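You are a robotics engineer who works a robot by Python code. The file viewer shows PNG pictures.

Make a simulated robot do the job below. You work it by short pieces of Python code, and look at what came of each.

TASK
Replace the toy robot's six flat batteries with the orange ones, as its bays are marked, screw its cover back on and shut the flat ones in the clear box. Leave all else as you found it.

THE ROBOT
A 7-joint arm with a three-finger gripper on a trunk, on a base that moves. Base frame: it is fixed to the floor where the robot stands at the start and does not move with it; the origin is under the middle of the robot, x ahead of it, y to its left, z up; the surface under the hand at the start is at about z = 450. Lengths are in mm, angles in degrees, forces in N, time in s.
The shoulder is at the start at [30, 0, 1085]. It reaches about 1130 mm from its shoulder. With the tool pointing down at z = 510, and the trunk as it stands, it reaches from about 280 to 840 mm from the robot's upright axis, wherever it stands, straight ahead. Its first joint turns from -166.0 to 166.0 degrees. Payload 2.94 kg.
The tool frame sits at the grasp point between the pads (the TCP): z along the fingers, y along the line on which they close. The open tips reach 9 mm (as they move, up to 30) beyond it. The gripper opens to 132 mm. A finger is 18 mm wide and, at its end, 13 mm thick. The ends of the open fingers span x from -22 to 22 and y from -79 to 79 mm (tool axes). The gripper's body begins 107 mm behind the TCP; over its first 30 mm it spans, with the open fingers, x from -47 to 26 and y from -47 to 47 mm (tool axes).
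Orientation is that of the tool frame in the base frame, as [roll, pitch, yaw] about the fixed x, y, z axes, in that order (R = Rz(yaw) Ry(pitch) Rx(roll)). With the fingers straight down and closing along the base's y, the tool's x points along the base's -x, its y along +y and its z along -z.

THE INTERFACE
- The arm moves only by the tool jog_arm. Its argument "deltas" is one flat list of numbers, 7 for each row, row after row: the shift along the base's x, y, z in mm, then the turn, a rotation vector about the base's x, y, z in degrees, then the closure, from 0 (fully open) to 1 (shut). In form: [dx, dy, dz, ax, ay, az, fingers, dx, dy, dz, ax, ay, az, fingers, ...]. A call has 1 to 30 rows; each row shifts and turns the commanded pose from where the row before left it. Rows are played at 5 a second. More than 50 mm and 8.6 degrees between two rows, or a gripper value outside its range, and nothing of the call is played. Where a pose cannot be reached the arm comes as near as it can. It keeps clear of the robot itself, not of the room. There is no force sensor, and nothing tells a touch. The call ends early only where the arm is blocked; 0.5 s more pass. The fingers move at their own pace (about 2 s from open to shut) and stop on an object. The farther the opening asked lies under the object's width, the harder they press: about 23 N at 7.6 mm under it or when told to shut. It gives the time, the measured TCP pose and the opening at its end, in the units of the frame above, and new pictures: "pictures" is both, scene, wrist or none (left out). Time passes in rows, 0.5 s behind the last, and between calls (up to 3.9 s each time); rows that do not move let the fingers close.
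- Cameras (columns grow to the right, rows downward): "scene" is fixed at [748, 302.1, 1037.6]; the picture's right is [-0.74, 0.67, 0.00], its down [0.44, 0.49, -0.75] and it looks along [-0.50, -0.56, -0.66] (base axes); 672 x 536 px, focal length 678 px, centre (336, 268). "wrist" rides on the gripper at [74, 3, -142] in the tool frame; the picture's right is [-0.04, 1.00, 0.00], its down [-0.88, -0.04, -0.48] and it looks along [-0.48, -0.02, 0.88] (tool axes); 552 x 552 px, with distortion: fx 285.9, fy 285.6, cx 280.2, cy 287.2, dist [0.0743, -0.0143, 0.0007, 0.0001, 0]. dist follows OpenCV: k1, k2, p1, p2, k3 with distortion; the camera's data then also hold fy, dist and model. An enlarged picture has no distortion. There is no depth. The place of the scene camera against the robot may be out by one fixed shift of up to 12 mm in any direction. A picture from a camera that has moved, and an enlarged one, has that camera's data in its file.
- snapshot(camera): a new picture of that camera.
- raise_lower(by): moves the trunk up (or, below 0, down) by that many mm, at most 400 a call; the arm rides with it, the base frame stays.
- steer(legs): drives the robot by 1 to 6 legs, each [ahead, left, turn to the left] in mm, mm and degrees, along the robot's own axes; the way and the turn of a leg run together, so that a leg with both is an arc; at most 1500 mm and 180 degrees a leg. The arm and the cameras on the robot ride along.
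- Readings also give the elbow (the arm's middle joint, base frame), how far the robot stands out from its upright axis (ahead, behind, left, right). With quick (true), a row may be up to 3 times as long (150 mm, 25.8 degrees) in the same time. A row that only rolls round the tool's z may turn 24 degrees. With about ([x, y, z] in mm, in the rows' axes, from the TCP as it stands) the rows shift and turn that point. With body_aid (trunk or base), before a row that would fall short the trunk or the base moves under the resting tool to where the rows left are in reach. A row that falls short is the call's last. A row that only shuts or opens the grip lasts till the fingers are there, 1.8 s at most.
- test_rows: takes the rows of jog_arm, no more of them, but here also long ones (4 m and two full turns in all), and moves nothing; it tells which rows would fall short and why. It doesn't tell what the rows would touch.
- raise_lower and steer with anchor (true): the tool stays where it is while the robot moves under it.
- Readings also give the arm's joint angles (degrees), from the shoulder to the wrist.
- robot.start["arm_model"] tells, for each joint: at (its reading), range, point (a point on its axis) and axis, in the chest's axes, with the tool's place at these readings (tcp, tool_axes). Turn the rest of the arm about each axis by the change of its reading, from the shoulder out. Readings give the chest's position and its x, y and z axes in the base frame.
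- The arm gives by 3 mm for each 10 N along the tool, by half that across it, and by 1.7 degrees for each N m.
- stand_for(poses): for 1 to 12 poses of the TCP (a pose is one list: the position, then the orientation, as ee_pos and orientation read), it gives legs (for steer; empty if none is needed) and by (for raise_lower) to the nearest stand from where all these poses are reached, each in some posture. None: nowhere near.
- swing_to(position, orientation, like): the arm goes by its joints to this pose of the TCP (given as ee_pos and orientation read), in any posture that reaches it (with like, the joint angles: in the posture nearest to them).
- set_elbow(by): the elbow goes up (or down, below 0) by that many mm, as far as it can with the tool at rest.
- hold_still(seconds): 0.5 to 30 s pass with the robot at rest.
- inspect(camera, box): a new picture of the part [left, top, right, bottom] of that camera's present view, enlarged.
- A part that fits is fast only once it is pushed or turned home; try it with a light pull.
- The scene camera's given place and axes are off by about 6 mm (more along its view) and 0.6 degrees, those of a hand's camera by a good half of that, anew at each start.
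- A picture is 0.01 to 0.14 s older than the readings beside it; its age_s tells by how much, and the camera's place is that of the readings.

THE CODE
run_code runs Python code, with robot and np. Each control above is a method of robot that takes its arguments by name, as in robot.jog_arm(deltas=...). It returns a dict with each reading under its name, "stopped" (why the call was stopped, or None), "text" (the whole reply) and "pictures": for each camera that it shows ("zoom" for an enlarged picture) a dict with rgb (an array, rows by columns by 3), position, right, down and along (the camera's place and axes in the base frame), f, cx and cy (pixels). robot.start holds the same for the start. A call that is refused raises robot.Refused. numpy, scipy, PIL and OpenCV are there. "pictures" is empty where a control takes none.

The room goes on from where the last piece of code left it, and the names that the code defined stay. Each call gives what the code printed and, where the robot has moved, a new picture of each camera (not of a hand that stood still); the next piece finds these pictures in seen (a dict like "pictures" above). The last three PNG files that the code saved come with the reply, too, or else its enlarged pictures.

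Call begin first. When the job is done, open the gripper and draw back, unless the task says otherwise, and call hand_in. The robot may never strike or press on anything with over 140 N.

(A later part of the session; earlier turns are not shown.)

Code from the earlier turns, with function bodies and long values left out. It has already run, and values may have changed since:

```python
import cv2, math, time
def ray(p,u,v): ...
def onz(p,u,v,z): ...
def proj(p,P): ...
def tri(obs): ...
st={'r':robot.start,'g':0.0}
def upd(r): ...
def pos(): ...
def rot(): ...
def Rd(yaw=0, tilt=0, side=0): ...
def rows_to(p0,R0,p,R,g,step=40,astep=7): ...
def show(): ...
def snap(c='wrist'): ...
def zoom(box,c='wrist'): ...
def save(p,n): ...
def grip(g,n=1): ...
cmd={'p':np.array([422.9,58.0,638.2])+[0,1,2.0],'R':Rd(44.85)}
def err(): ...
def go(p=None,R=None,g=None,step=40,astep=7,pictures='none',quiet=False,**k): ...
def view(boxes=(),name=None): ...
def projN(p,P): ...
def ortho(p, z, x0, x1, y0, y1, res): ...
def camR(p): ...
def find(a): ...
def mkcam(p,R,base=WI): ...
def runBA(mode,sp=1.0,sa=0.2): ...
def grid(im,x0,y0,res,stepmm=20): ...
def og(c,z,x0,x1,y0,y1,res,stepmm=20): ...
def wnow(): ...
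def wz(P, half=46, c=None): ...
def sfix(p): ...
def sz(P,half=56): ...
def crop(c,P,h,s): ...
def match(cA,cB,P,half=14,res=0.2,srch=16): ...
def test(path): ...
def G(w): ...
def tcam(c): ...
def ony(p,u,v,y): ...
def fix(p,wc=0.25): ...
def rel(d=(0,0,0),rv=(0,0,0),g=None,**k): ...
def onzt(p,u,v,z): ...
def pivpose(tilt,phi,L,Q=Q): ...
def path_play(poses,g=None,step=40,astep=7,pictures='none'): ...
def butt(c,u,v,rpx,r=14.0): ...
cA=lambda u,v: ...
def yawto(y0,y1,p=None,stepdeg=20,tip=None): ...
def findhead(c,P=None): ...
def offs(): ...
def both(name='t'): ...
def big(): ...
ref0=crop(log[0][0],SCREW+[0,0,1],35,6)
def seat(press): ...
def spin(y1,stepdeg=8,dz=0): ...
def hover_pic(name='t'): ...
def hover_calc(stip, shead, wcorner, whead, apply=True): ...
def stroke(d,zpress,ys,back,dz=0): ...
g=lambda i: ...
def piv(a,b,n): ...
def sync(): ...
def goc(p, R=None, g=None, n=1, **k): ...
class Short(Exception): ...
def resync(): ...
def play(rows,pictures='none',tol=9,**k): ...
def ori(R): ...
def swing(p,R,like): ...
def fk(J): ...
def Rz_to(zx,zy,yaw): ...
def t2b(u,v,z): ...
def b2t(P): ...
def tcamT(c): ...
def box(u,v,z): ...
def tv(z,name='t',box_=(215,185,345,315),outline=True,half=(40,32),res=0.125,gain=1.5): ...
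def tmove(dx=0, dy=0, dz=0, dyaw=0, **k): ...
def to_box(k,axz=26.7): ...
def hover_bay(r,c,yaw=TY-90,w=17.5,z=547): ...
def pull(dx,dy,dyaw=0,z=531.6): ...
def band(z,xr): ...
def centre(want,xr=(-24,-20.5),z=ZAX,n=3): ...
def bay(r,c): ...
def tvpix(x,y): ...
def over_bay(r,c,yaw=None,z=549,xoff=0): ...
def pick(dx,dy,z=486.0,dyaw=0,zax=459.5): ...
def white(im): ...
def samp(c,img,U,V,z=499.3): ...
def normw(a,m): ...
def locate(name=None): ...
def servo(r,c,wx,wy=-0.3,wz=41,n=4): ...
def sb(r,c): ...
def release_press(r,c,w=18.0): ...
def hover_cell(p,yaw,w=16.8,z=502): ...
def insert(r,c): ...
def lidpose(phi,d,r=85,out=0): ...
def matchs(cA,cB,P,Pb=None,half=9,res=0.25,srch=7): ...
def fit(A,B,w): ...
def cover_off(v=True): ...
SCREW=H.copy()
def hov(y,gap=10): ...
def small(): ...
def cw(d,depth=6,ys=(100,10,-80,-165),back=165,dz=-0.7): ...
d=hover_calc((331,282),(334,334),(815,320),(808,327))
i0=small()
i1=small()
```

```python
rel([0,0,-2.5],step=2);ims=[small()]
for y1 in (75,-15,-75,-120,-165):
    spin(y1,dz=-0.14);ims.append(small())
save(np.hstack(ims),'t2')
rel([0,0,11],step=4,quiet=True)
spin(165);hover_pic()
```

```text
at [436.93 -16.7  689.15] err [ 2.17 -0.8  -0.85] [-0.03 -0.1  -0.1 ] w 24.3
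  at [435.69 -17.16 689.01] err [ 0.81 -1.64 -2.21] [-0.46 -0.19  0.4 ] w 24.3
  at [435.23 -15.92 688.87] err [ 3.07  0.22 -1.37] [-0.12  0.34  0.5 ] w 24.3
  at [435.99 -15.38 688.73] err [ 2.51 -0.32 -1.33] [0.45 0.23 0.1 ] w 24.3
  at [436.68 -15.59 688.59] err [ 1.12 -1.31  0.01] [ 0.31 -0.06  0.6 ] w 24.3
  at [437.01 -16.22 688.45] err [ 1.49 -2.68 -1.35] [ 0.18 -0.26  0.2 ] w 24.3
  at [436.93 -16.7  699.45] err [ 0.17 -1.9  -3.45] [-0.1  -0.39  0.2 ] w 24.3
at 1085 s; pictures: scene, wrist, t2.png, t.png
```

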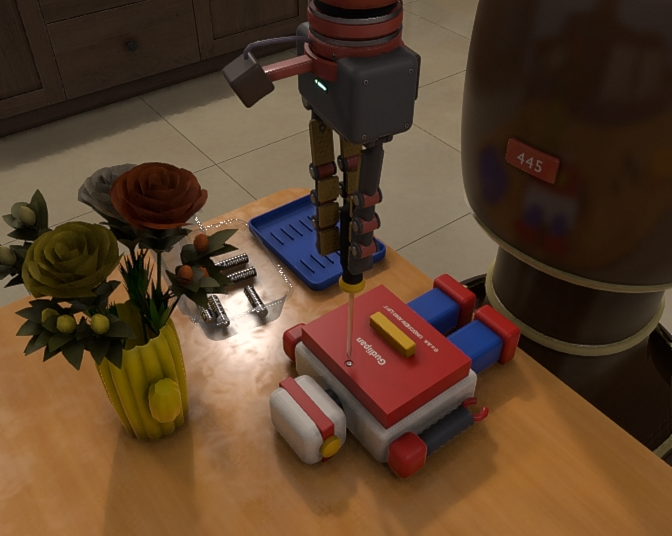

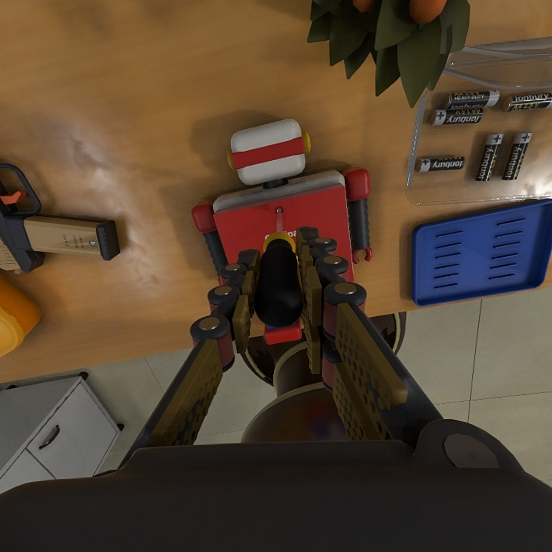

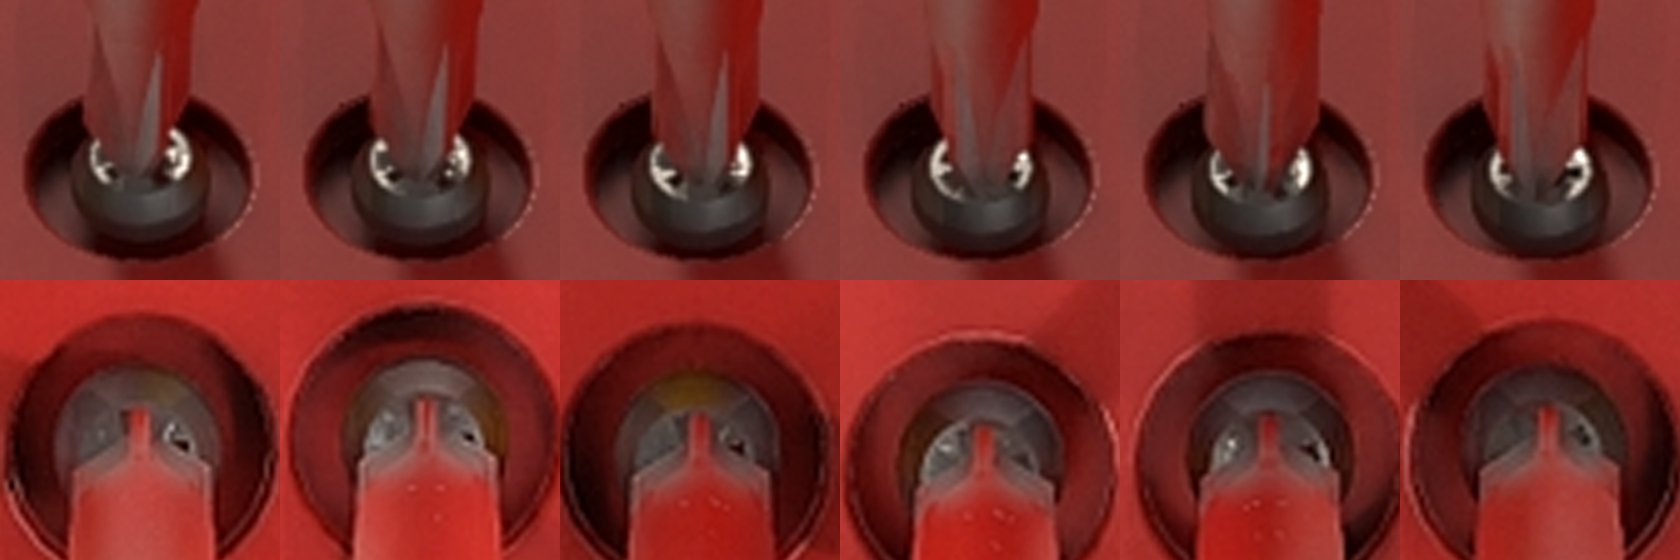

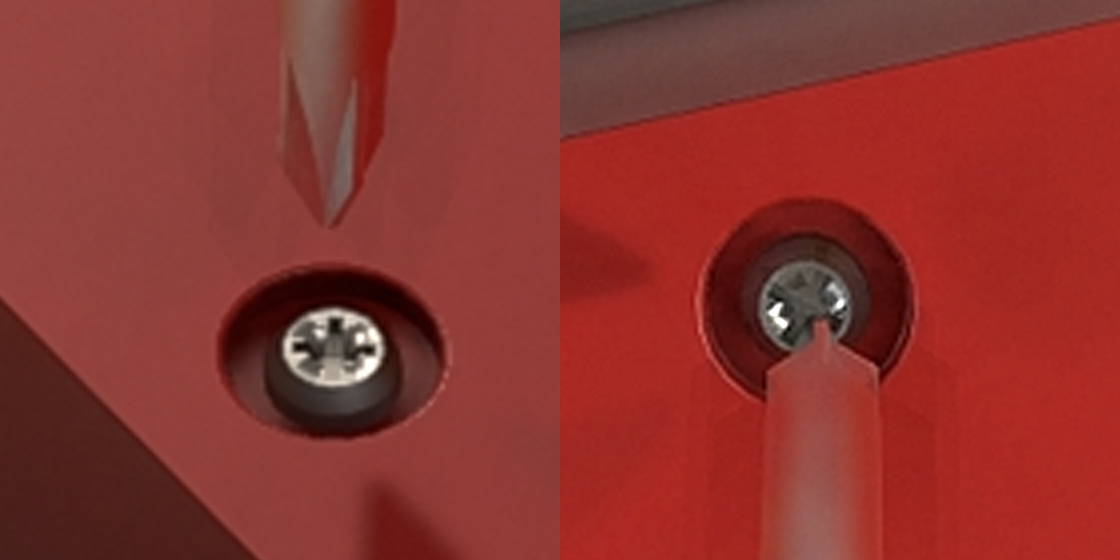

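```python
SCREW[2]=524.75
d=hover_calc((328,228),(334,346),(822,320),(805,306))
rel([-d[0],-d[1],-(d[2]-3.5)],step=3,quiet=True)
spin(130);hover_pic()
s=st['hp'][0]
a=crop(s,[438.65,-17.56,524.7],35,6);save(np.hstack([ref0,a]),'a')
```

```text
tip-head [-0.3  -0.73  6.83] res [ 0.48 -0.16 -0.1   0.51] TIP [ -0.37  -0.42 162.5 ]
  at [437.01 -16.49 696.12] err [ 0.79 -0.61 -4.02] [-0.28  0.02  0.4 ] w 24.3
at 1089 s; pictures: scene, wrist, t.png, a.png
```

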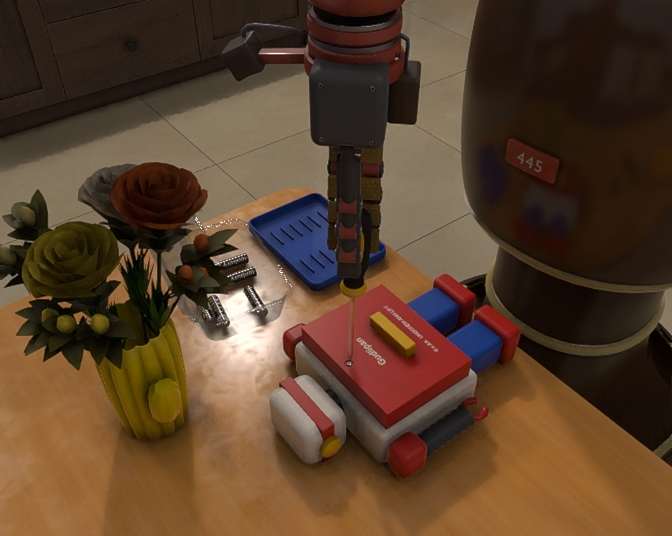

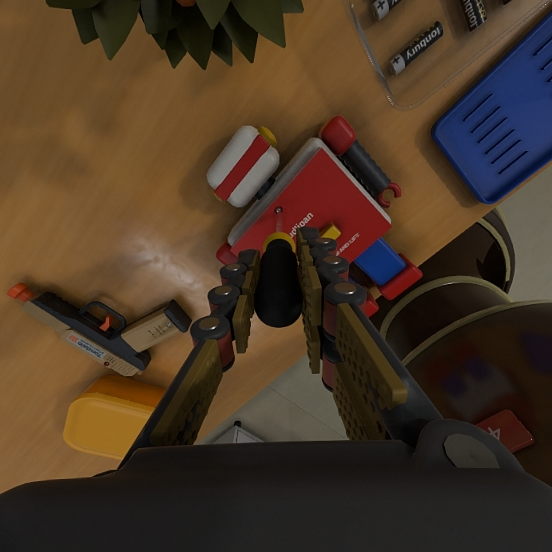

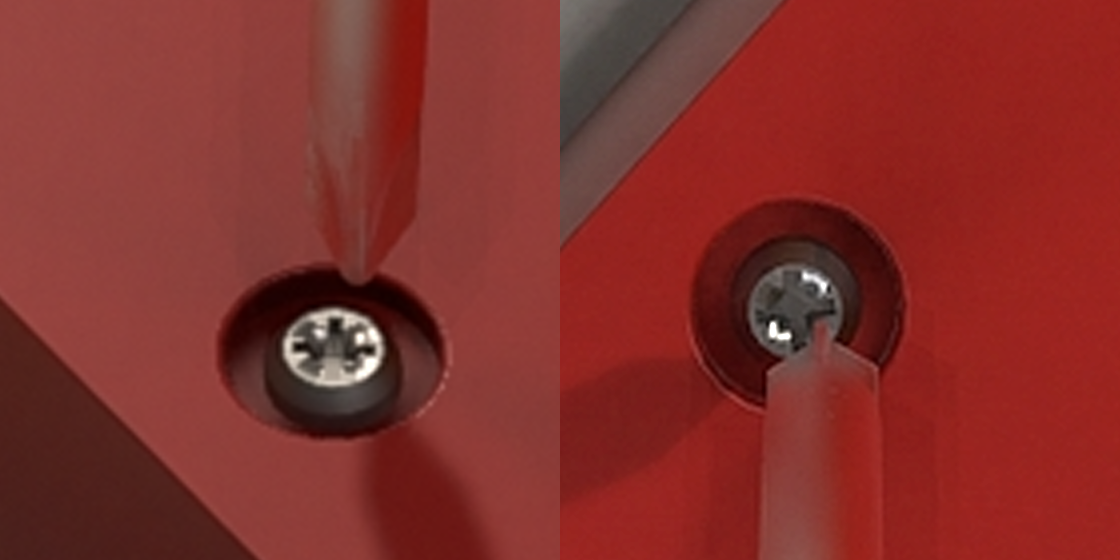

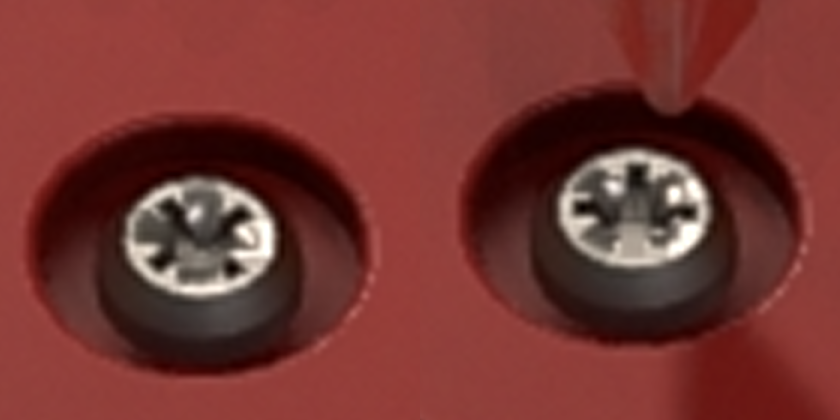

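```python
d=hover_calc((358,283),(334,346),(822,320),(796,310))
ztop=cmd['p'][2]-d[2]
rel([-d[0],-d[1],-d[2]+1.0],step=2);upd(robot.hold_still(seconds=0.6));i0=small()
rel([0,0,-2],step=2);upd(robot.hold_still(seconds=0.6));i1=small()
rel([0,0,-2],step=2);upd(robot.hold_still(seconds=0.6));i2=small()
save(np.hstack([i0,i1,i2]),'t2')
```

```text
tip-head [-1.41 -0.04  2.99] res [ 0.19 -0.06  0.08  0.19] TIP [ -0.37  -0.42 162.5 ]
  at [438.43 -16.45 694.13] err [ 2.37 -0.35 -3.73] [-0.35  0.1   0.4 ] w 24.3
  at [438.43 -16.45 692.13] err [-0.63 -1.95 -3.93] [-0.28  0.02  0.4 ] w 24.3
  at [438.43 -16.45 690.13] err [ 0.47 -0.25 -3.33] [-0.56  0.04  0.3 ] w 24.3
at 1092 s; pictures: scene, wrist, t2.png
```

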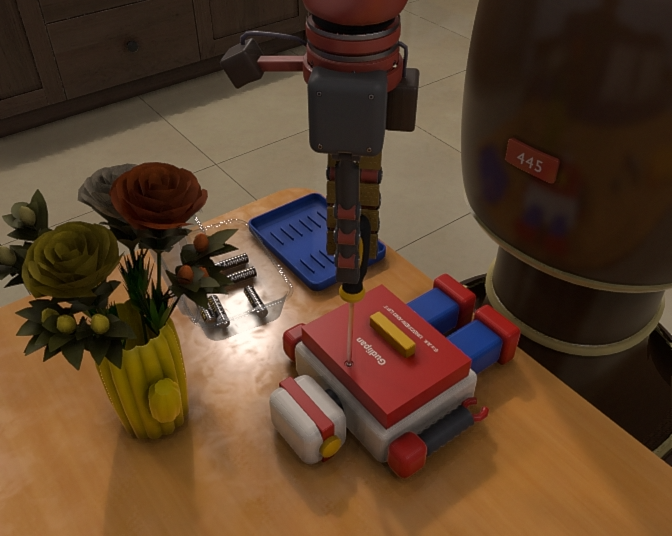

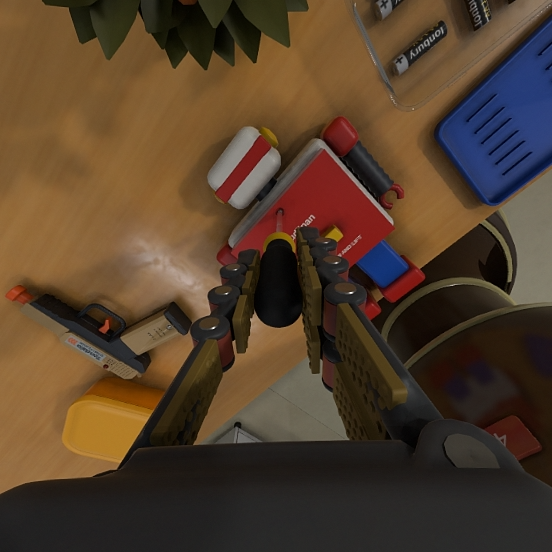

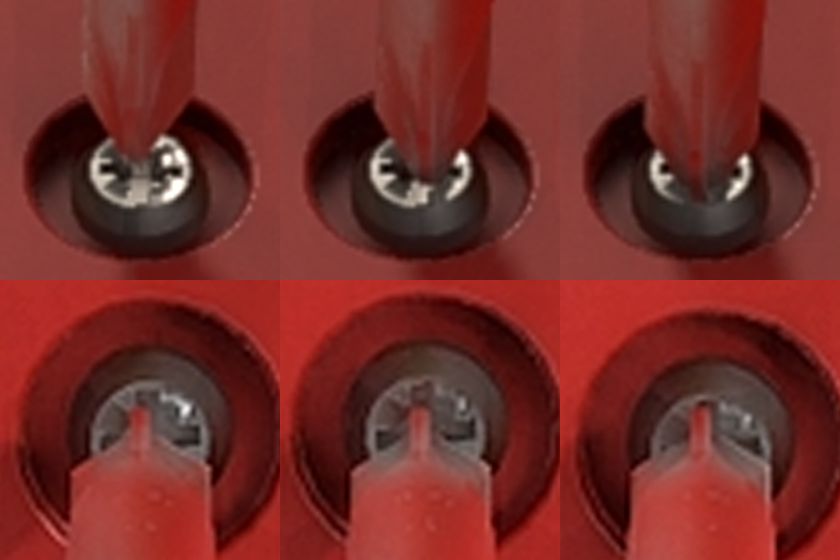

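```python
rel([0,0,-3],step=2);ims=[small()]
for y1 in (115,100,85,70):
    spin(y1,stepdeg=5);ims.append(small())
save(np.hstack(ims),'t2')
```

```text
at [438.43 -16.45 687.13] err [ 0.47 -0.45 -0.43] [-0.29 -0.12  0.3 ] w 24.3
  at [438.24 -16.62 687.13] err [ 1.76 -0.58  1.07] [-0.63 -0.08  0.3 ] w 24.3
  at [438.02 -16.73 687.13] err [ 1.48 -0.57  0.97] [-0.36 -0.27  0.2 ] w 24.3
  at [437.78 -16.78 687.13] err [ 2.22 -0.22  0.97] [-0.7   0.05  0.3 ] w 24.3
  at [437.53 -16.77 687.13] err [ 2.07 -0.53  0.97] [-0.47  0.17  0.4 ] w 24.3
at 1096 s; pictures: scene, wrist, t2.png
```

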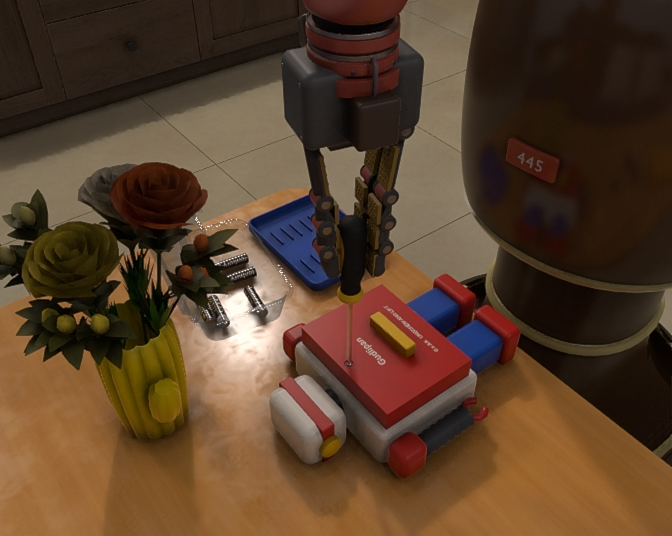

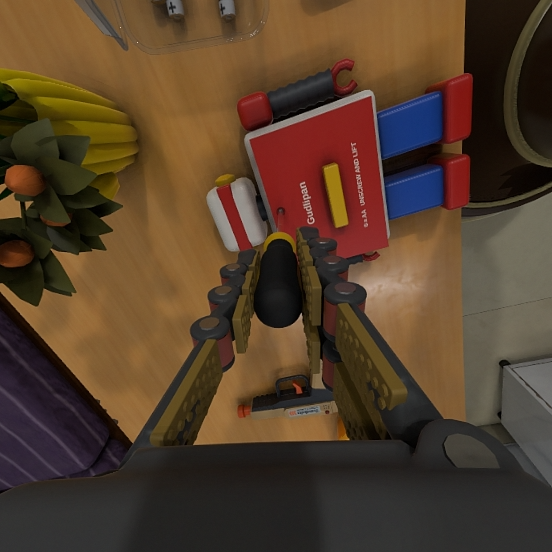

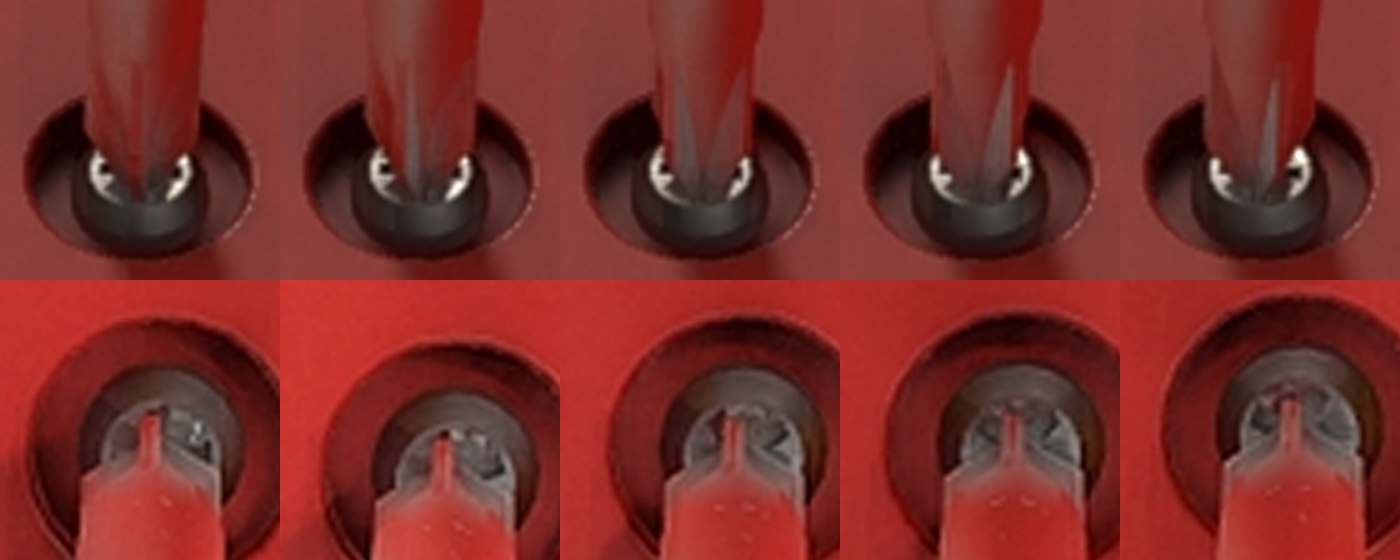

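```python
rel([0,0,11],step=4)
spin(40);hover_pic()
s=st['hp'][0]
a=crop(s,[438.65,-17.56,524.7],35,6)
M=np.float32([[1,0,-12],[0,1,29.5]]);a=cv2.warpAffine(a,M,(420,420))
save(np.hstack([ref0,a]),'a')
```

```text
at [437.53 -16.77 698.13] err [ 0.37 -1.33 -4.43] [-0.63  0.01  0.4 ] w 23.9
  at [437.09 -16.56 698.13] err [ 2.41 -1.94 -3.03] [-0.4   0.31  0.2 ] w 23.9
at 1100 s; pictures: scene, wrist, t.png, a.png
```

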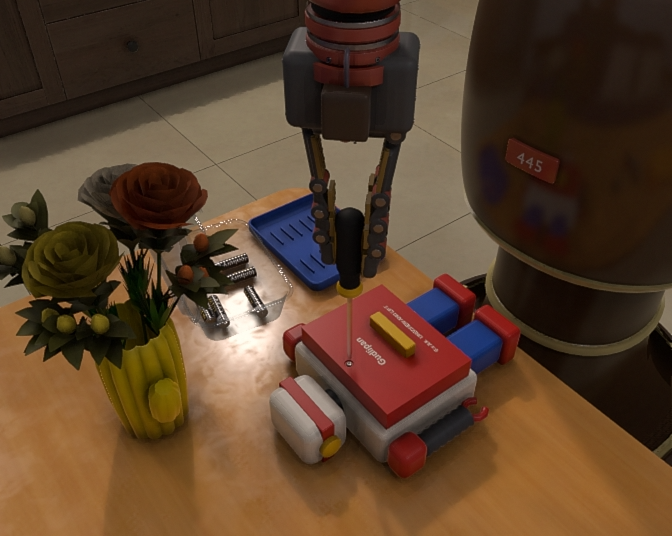

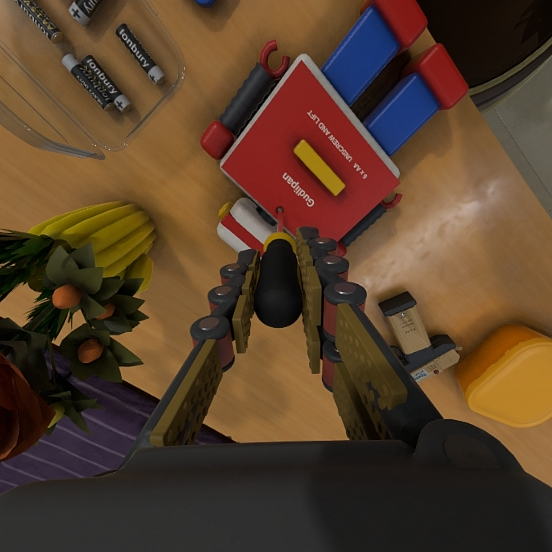

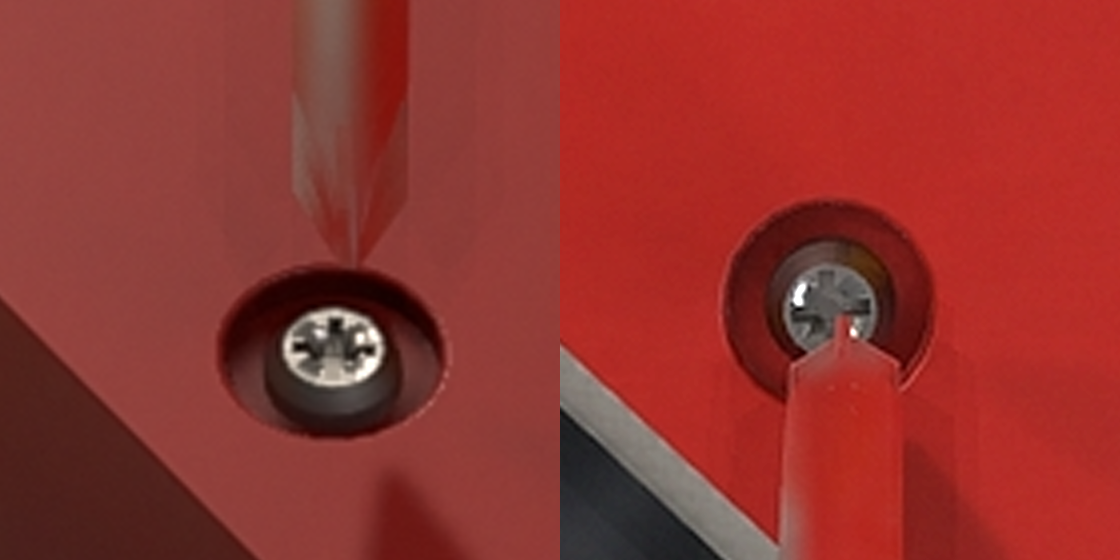

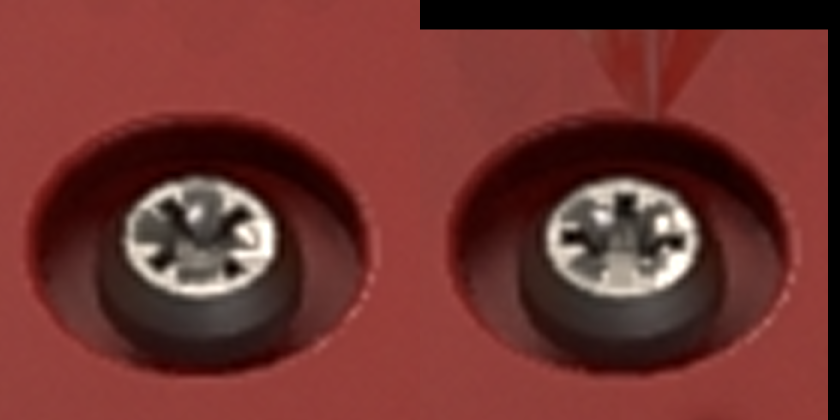

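```python
rel([0,0,32],step=10)
resync_free=None
# take up the bookkeeping offset in free air
e,_=err();print(e)
cmd['p']=cmd['p']+np.array([0.5,-0.5,-4.5])
cmd['R']=Rd(40)
print(err())
D8=np.array([np.cos(np.radians(-8)),np.sin(np.radians(-8)),0]);T0=np.array([580,132,449.5])
def rpose(tilt,elev,L=157.5,up=0,Qp=(0,0,5)):
    R=Rd(-8,tilt);e=np.radians(elev);return T0+[0,0,up]-L*(np.cos(e)*D8-np.sin(e)*np.array([0,0,1]))-R.apply(Qp),R
P=[([470,130,725],Rd(-8)),rpose(-50,40,up=40),rpose(-50,40),rpose(-25,35),rpose(0,30),rpose(25,25)]
for p,R in P: print(p)
test(P)
```

```text
at [437.09 -16.56 730.13] err [ 0.81 -0.44 -3.43] [-0.4   0.31  0.4 ] w 23.9
[ 0.81 -0.44 -3.43]
(array([0.31, 0.06, 1.07]), array([-0.12,  0.29,  0.9 ]))
[470, 130, 725]
[456.73 149.32 593.95]
[456.73 149.32 553.95]
[450.15 150.25 544.37]
[444.93 150.98 533.25]
[440.74 151.57 520.59]
6 would fall short: row 2, 3, 4, 6 (row 2: joint 3, 7 at its end (1 is at the shoulder); short by 14.0 mm and 5.0 degrees; another posture of the arm reaches the last pose; with body_aid the robot looks for a place from which the rows are in reach)
at 1101 s; pictures: scene, wrist
```

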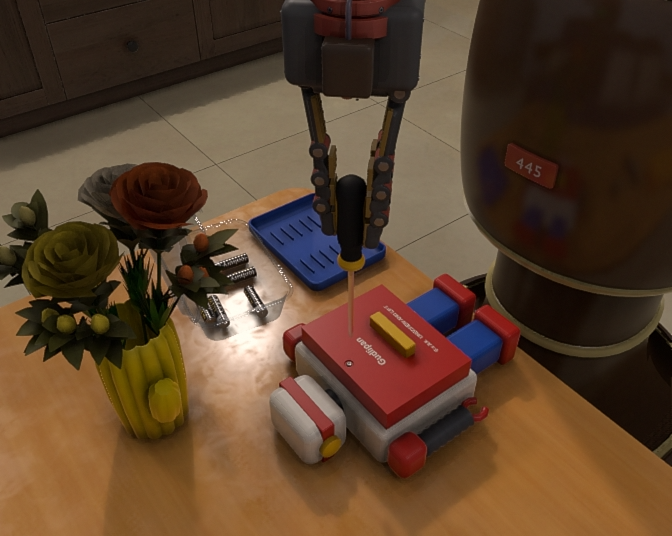

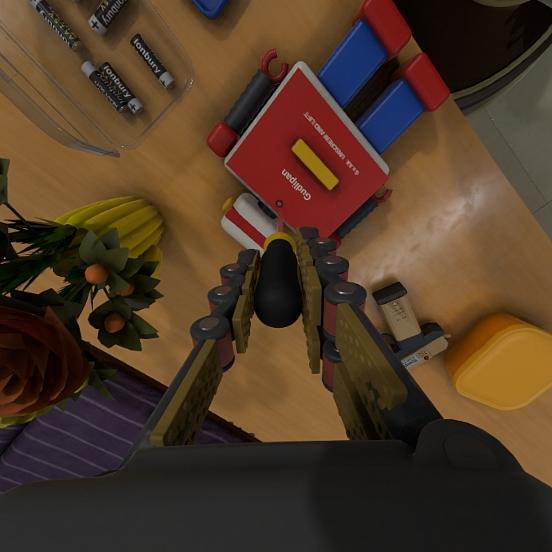

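```python
def rpose(tilt,elev,L=157.5,up=0,Qp=(0,0,5),yaw=150):
    D=-np.array([np.cos(np.radians(yaw)),np.sin(np.radians(yaw)),0])
    R=Rd(yaw,tilt);e=np.radians(elev);return T0+[0,0,up]-L*(np.cos(e)*D-np.sin(e)*np.array([0,0,1]))-R.apply(Qp),R
T0=np.array([590,70,449.5])
for yaw in (140,150,160):
    P=[([490,120,725],Rd(90)),([490,120,725],Rd(yaw)),rpose(50,40,up=40,yaw=yaw),rpose(50,40,yaw=yaw),rpose(25,35,yaw=yaw),rpose(0,30,yaw=yaw),rpose(-25,25,yaw=yaw)]
    print(yaw,[p.round() if hasattr(p,'round') else p for p,R in P]);test(P)
print(st['r']['text'])
```

```text
140 [[490, 120, 725], [490, 120, 725], array([495., 150., 594.]), array([495., 150., 554.]), array([490., 154., 544.]), array([486., 158., 533.]), array([482., 160., 521.])]
7 every row is in reach
150 [[490, 120, 725], [490, 120, 725], array([482., 132., 594.]), array([482., 132., 554.]), array([476., 136., 544.]), array([472., 138., 533.]), array([468., 140., 521.])]
8 would fall short: row 8 (row 8: the arm can't take that pose from this posture; short by 13.0 mm and 25.0 degrees; another posture of the arm reaches the last pose; with body_aid the robot looks for a place from which the rows are in reach)
160 [[490, 120, 725], [490, 120, 725], array([473., 113., 594.]), array([473., 113., 554.]), array([467., 115., 544.]), array([462., 117., 533.]), array([458., 118., 521.])]
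8 every row is in reach
time_s: 1100.9
ee_pos: [437.9, -17.0, 726.7]
orientation: [179.9, -0.3, -139.1]
grip_width: 23.9
joint angles: [2.4, 10.0, 40.1, 111.5, -0.4, 18.4, -42.9]
elbow: [269.6, -10.9, 1376.1]
joints allow a turn about the tool's z of: [210.0, -130.0]
trunk travel left (down, up): [-107.0, 433.0]
robot x, y, heading: [-1.8, -1.7, -0.0]
stands out: [490.0, 270.0, 270.0, 270.0]
chest position: [4.4, -0.1, 1043.4]
chest axes: [[1.0, 0.0, -0.0036], [0.0, 1.0, -0.0008], [0.0036, 0.0008, 1.0]]
at 1101 s; pictures: scene, wrist
```

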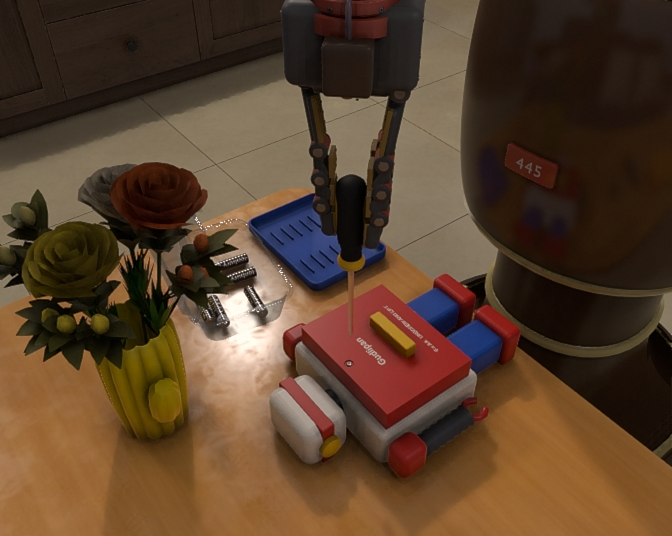

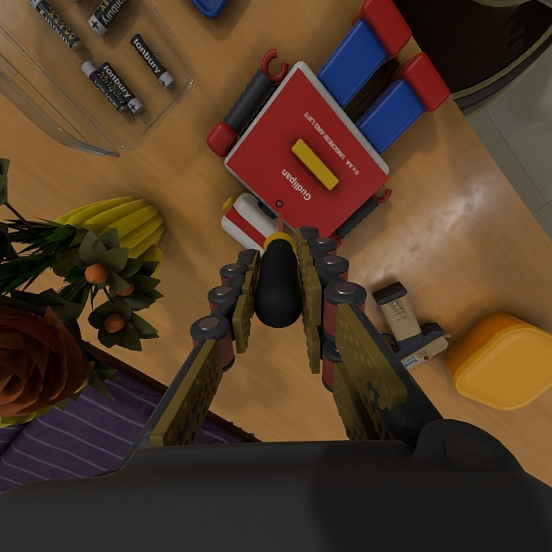

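```python
T0=np.array([595,55,449.5])
P=[([490,120,725],Rd(90)),([490,120,725],Rd(140)),rpose(50,40,up=60,yaw=140),rpose(50,40,up=15,yaw=140)]
test(P+[rpose(50,40,yaw=140),rpose(25,32,yaw=140),rpose(0,22,yaw=140)])
for p,R in P: go(p,R)
print(st['r']['text'])
```

```text
7 every row is in reach
  at [490. 120. 725.] err [-0.1 -1.8  0.3] [-0.2 -0.   0.8] w 23.9
  at [490. 120. 725.] err [0.1 1.4 0.8] [-0.42 -0.04  0.9 ] w 23.9
  at [499.64 135.02 613.95] err [ 0.96 -0.12  0.45] [-0.95  0.26  0.52] w 24.3
  at [499.64 135.02 568.95] err [ 2.16 -0.72  0.55] [-0.79  0.25  0.48] w 24.3
time_s: 1108.1
ee_pos: [501.8, 134.3, 569.5]
orientation: [178.8, -50.3, -38.6]
grip_width: 24.3
joint angles: [-40.6, 21.7, 82.9, 64.4, -90.2, 49.4, -15.0]
elbow: [248.2, 189.4, 1142.8]
joints allow a turn about the tool's z of: [190.0, -170.0]
trunk travel left (down, up): [-93.0, 447.0]
robot x, y, heading: [-1.8, -1.7, -0.0]
stands out: [537.0, 270.0, 335.0, 270.0]
chest position: [3.2, 2.3, 1027.8]
chest axes: [[1.0, 0.0, -0.0037], [0.0, 1.0, -0.0031], [0.0037, 0.0031, 1.0]]
at 1108 s; pictures: scene, wrist
```

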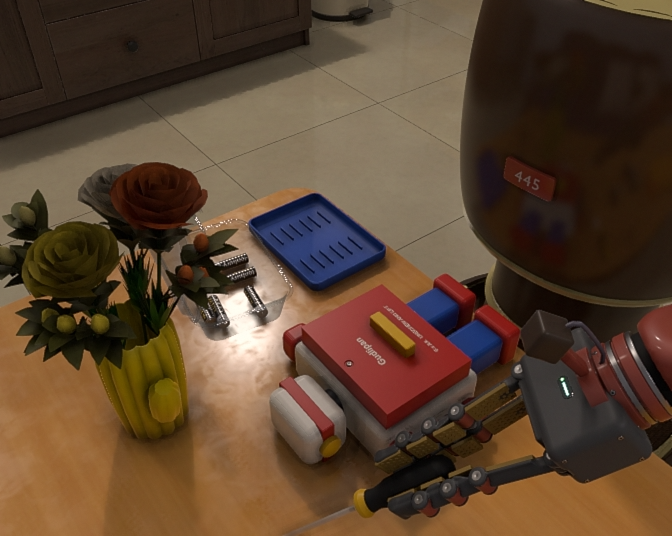

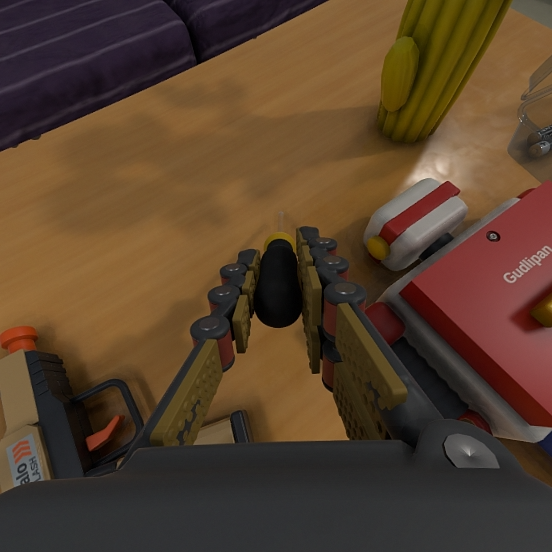

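```python
go(*rpose(50,40,up=1,yaw=140),step=5)
c1=wnow()
def rsw(a,b,n): return path_play([rpose(*(np.array(a,float)+(np.array(b)-np.array(a))*t),yaw=140) for t in np.linspace(0,1,n+1)[1:]])
rsw((50,40),(46,39),3)
c2=wnow()
rsw((46,39),(38,37),4)
c3=wnow();save(np.hstack([c['rgb'][130:380,180:380] for c in (c1,c2,c3)]),'a')
```

```text
at [499.64 135.02 554.95] err [0.46 0.48 0.15] [-0.79  0.25  0.48] w 24.3
  at [498.48 135.99 552.09] err [-0.48 -0.69  0.11] [-1.01  0.18  0.46] w 24.3
  at [496.28 137.83 548.23] err [-0.08 -0.53 -0.33] [-0.49  0.02  0.39] w 24.3
at 1111 s; pictures: scene, wrist, a.png
```

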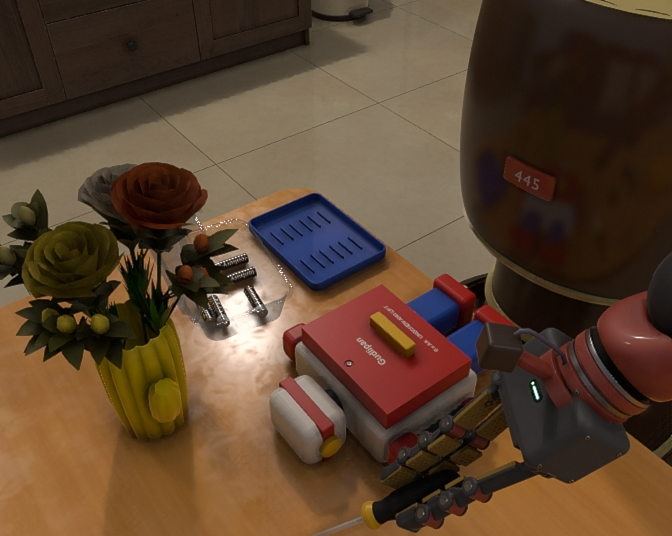

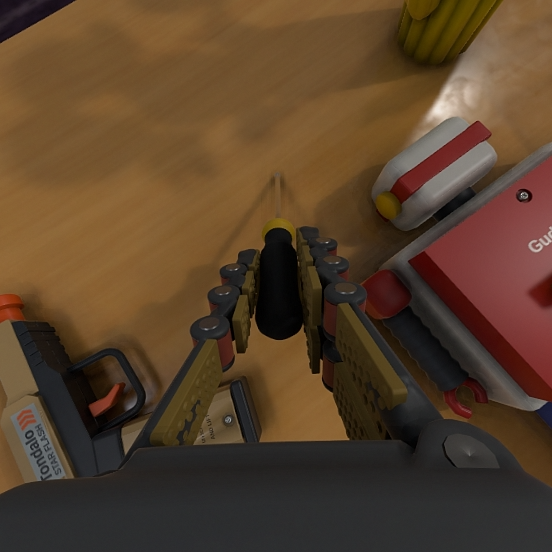

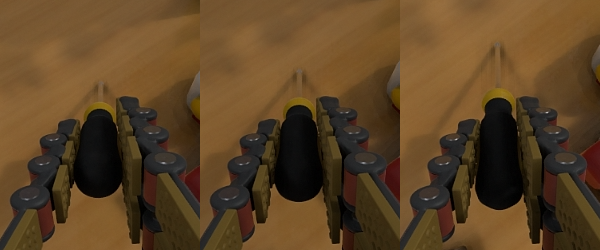

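```python
rsw((38,37),(20,31),8)
c1=wnow();s1=sz(pos(),80)
rsw((20,31),(0,24),8)
c2=wnow();s2=sz(pos(),80)
save(np.hstack([c1['rgb'],c2['rgb']]),'a');save(np.hstack([s1['rgb'],s2['rgb']]),'b')
```

```text
at [490.27 142.88 535.32] err [ 1.33  0.92 -1.02] [-0.41 -0.05  0.7 ] w 24.3
  at [484.78 147.49 518.56] err [0.92 0.01 0.44] [-0.27 -0.17  0.7 ] w 24.3
at 1116 s; pictures: scene, wrist, a.png, b.png
```

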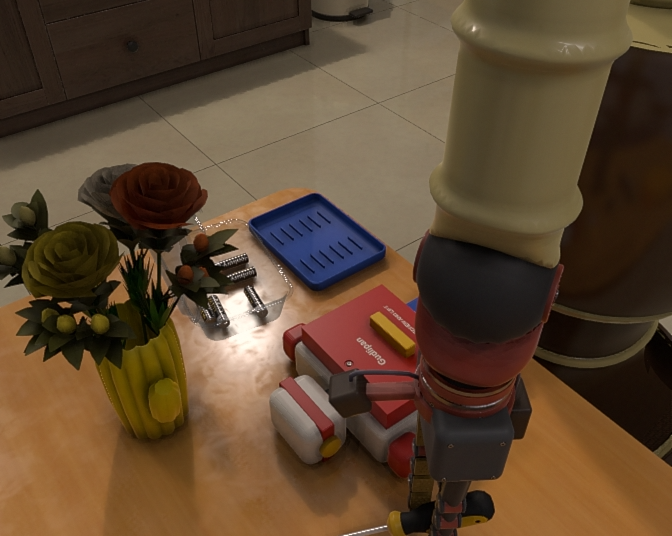

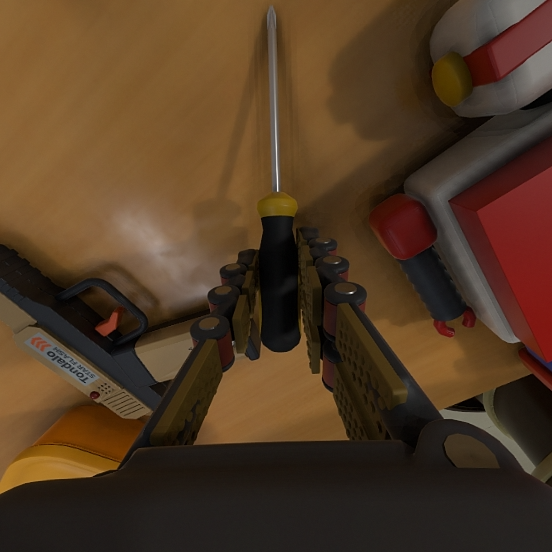

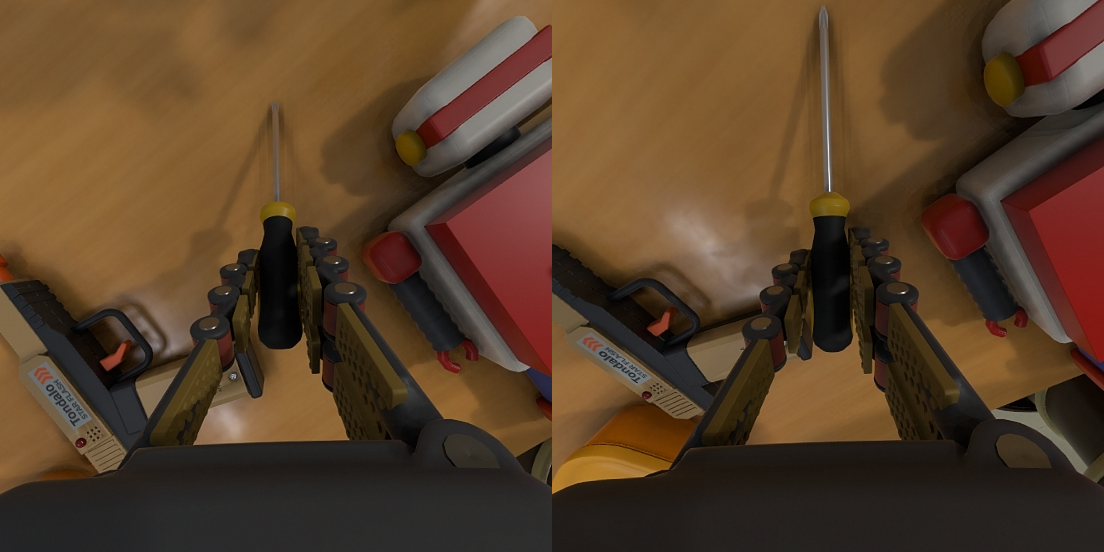

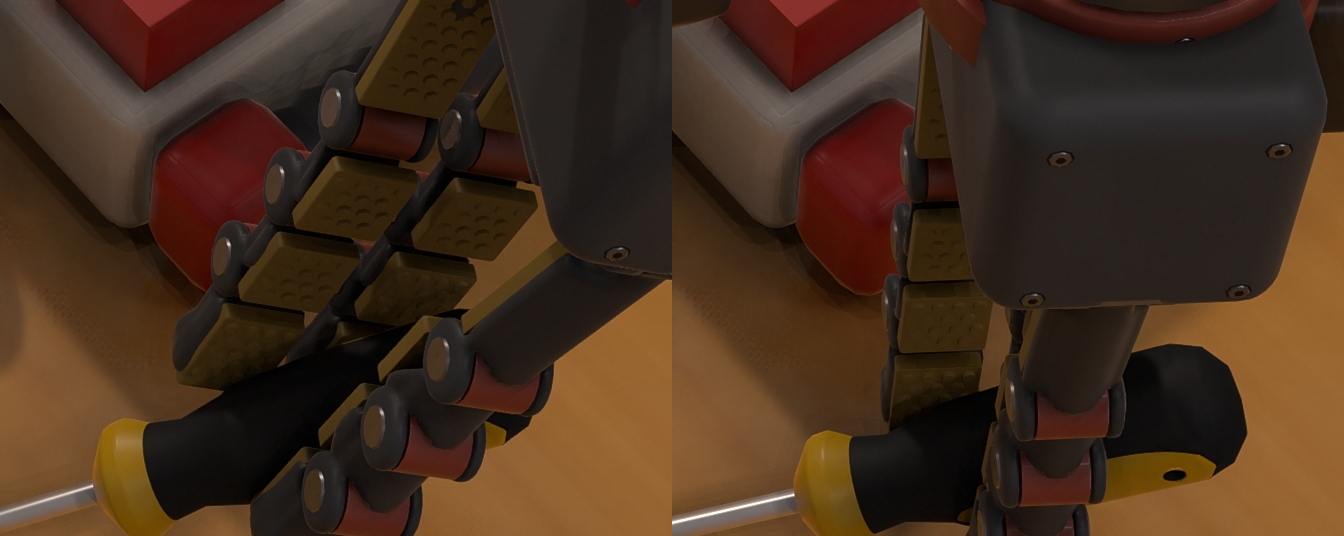

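```python
c=c2;X=onz(c,271.5,5,450.5);Tt=c['tR'].inv().apply(X-c['tp']);print(X,Tt)
T=tcam(c)
for zz in (0,5,10,15,20): print(zz,onz(T,280,350,zz), onz(T,277.5,191,zz+20))
L=np.hypot(Tt[0],Tt[2]-20);print('L',L)
HOME=np.array([445,140,0])-L*D8;print(HOME)
test([(cmd['p']+[0,0,70],Rd(140)),([HOME[0],HOME[1],590],Rd(172)),([HOME[0],HOME[1],482],Rd(172))])
```

```text
[584.14  64.   450.5 ] [129.84   2.05  69.27]
0 [-49.54  -1.55   0.  ] [44.98  1.43 20.  ]
5 [-53.81  -1.76   5.  ] [44.12  1.33 25.  ]
10 [-58.09  -1.98  10.  ] [43.27  1.23 30.  ]
15 [-62.36  -2.2   15.  ] [42.42  1.13 35.  ]
20 [-66.64  -2.42  20.  ] [41.57  1.03 40.  ]
L 138.871337284618
[307.48 159.33   0.  ]
3 every row is in reach
at 1116 s; pictures: scene, wrist
```

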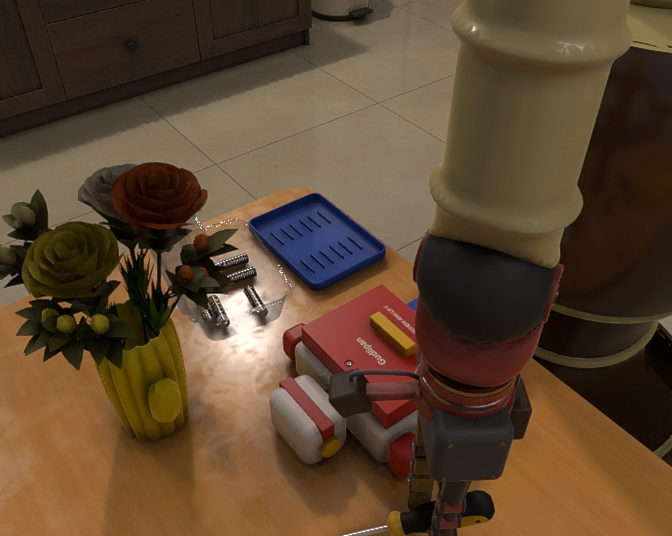

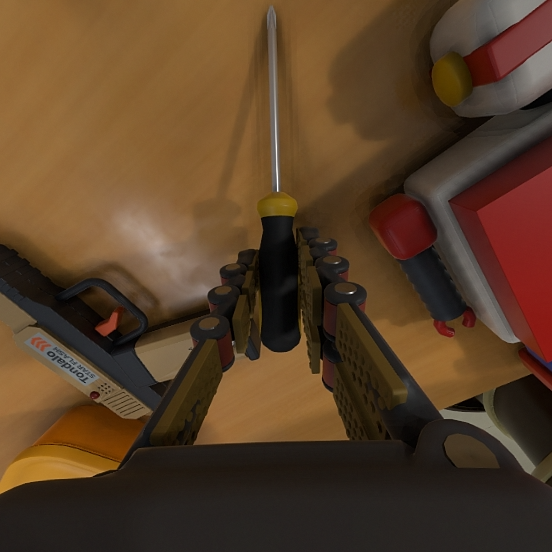

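```python
rel([0,0,70],step=20)
go([308,159.3,590],Rd(172),step=25,astep=5)
goc([308,159.3,525],Rd(172),step=15)
s=sz([350,155,480],130);save(s,'a');print(st['r']['text'])
```

```text
at [484.78 147.49 588.56] err [ 0.92  0.21 -0.06] [-0.28 -0.03  0.7 ] w 24.3
  at [308.  159.3 590. ] err [-0.9 -0.3 -0.4] [ 0. -0.  1.] w 24.3
  goc [308.  159.3 525. ] read-tgt [ 0.3  0.1 -0.6] rot err [-0.   0.   0.7] w 24.3
time_s: 1120.8
ee_pos: [308.3, 159.4, 524.4]
orientation: [180.0, 0.0, -7.3]
grip_width: 24.3
joint angles: [-29.6, 42.9, 27.2, 123.8, -0.1, -14.1, -143.0]
elbow: [355.5, 186.3, 1207.4]
joints allow a turn about the tool's z of: [310.0, -20.0]
trunk travel left (down, up): [-69.0, 471.0]
robot x, y, heading: [-1.8, -1.7, -0.0]
stands out: [447.0, 270.0, 271.0, 270.0]
chest position: [4.3, 2.7, 1004.6]
chest axes: [[1.0, 0.0, -0.0042], [0.0, 1.0, -0.0029], [0.0042, 0.0029, 1.0]]
at 1121 s; pictures: scene, wrist, a.png
```

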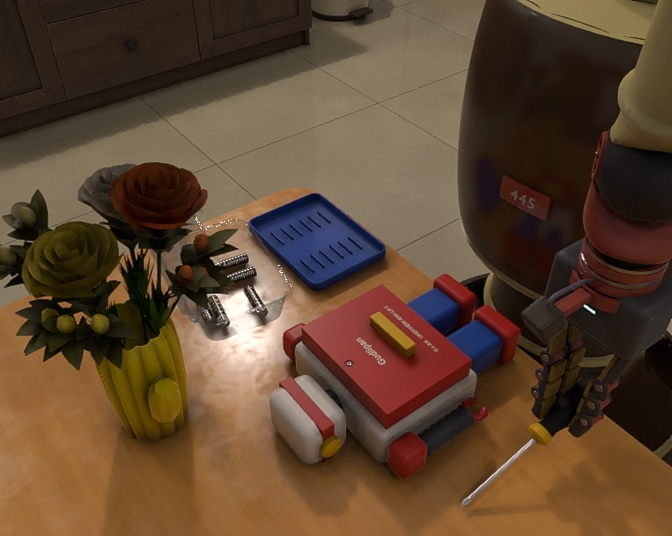

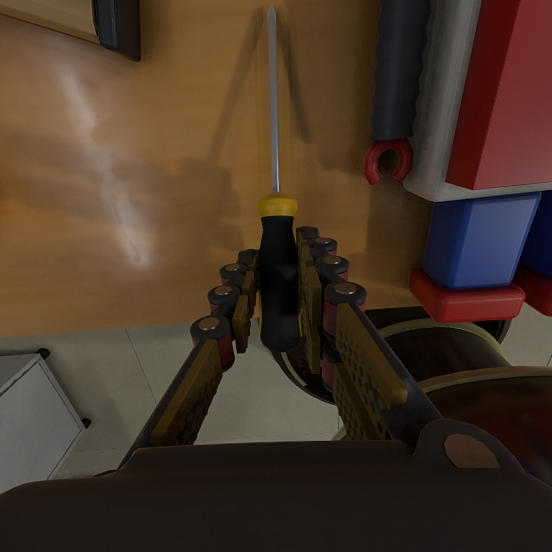

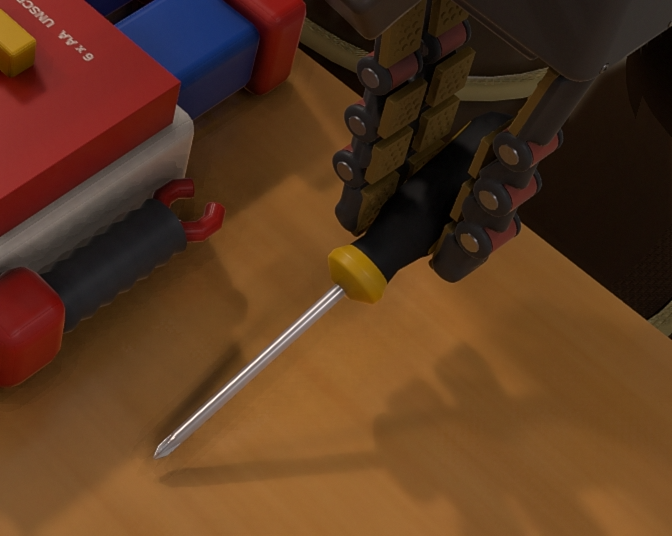

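```python
rel(6*D8+[0,0,-4],step=4,quiet=True)
p0=cmd['p'].copy();z0=pos()[2];poses=[]
for z in np.linspace(z0,481.5,11)[1:]:
    h=lambda z:np.sqrt(141**2-(z-14-451)**2)
    poses.append((p0+[0,0,z-z0]-D8*(h(z)-h(z0)),cmd['R']))
path_play(poses)
upd(robot.hold_still(seconds=0.5));print(pos())
s=sz([320,155,470],70);save(s,'a')
```

```text
at [303.59 159.92 481.9 ] err [1.41 0.28 0.1 ] [-0.01 -0.1   0.8 ] w 24.3
[305.  160.1 482.3]
at 1124 s; pictures: scene, wrist, a.png
```

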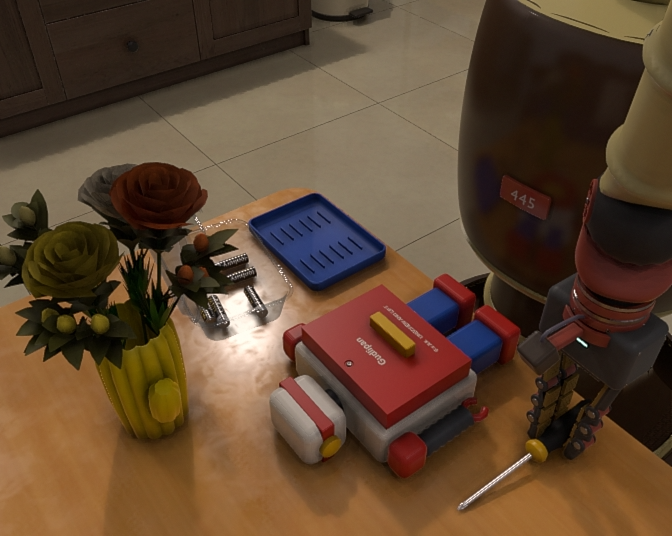

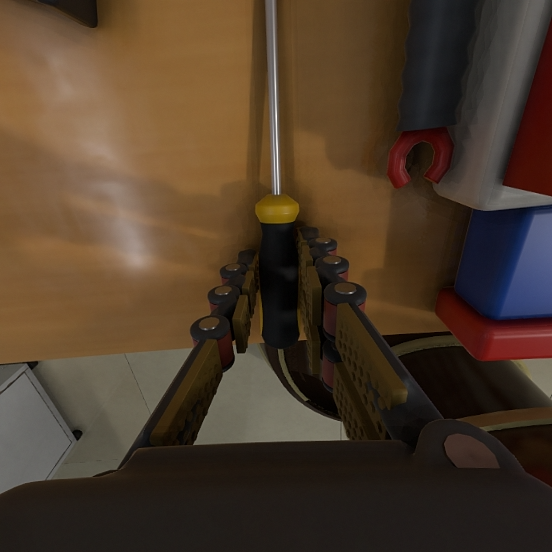

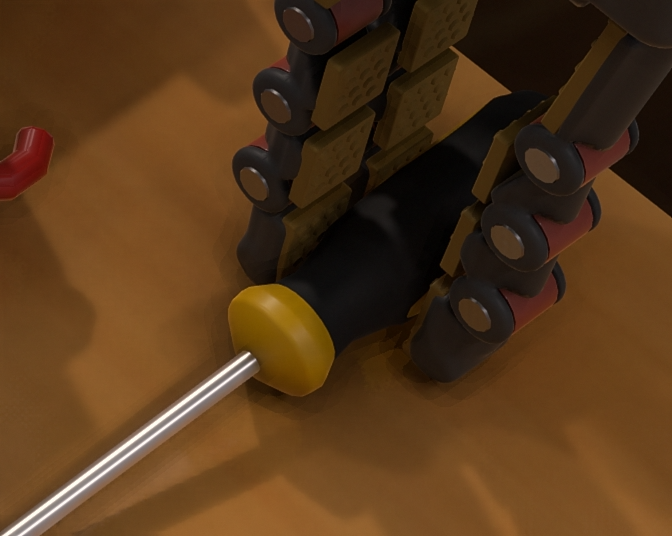

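```python
rel([0,0,-2],step=1)
print(grip(G(31),1));upd(robot.hold_still(seconds=1.5))
s1=sz([320,155,470],70)
print(grip(G(46),1));upd(robot.hold_still(seconds=1.5))
s2=sz([320,155,470],70)
save(np.hstack([s1['rgb'],s2['rgb']]),'a')
```

```text
at [303.59 159.92 479.9 ] err [1.21 0.78 1.4 ] [-0.13 -0.18  0.7 ] w 24.3
31.3
45.8
at 1130 s; pictures: scene, wrist, a.png
```

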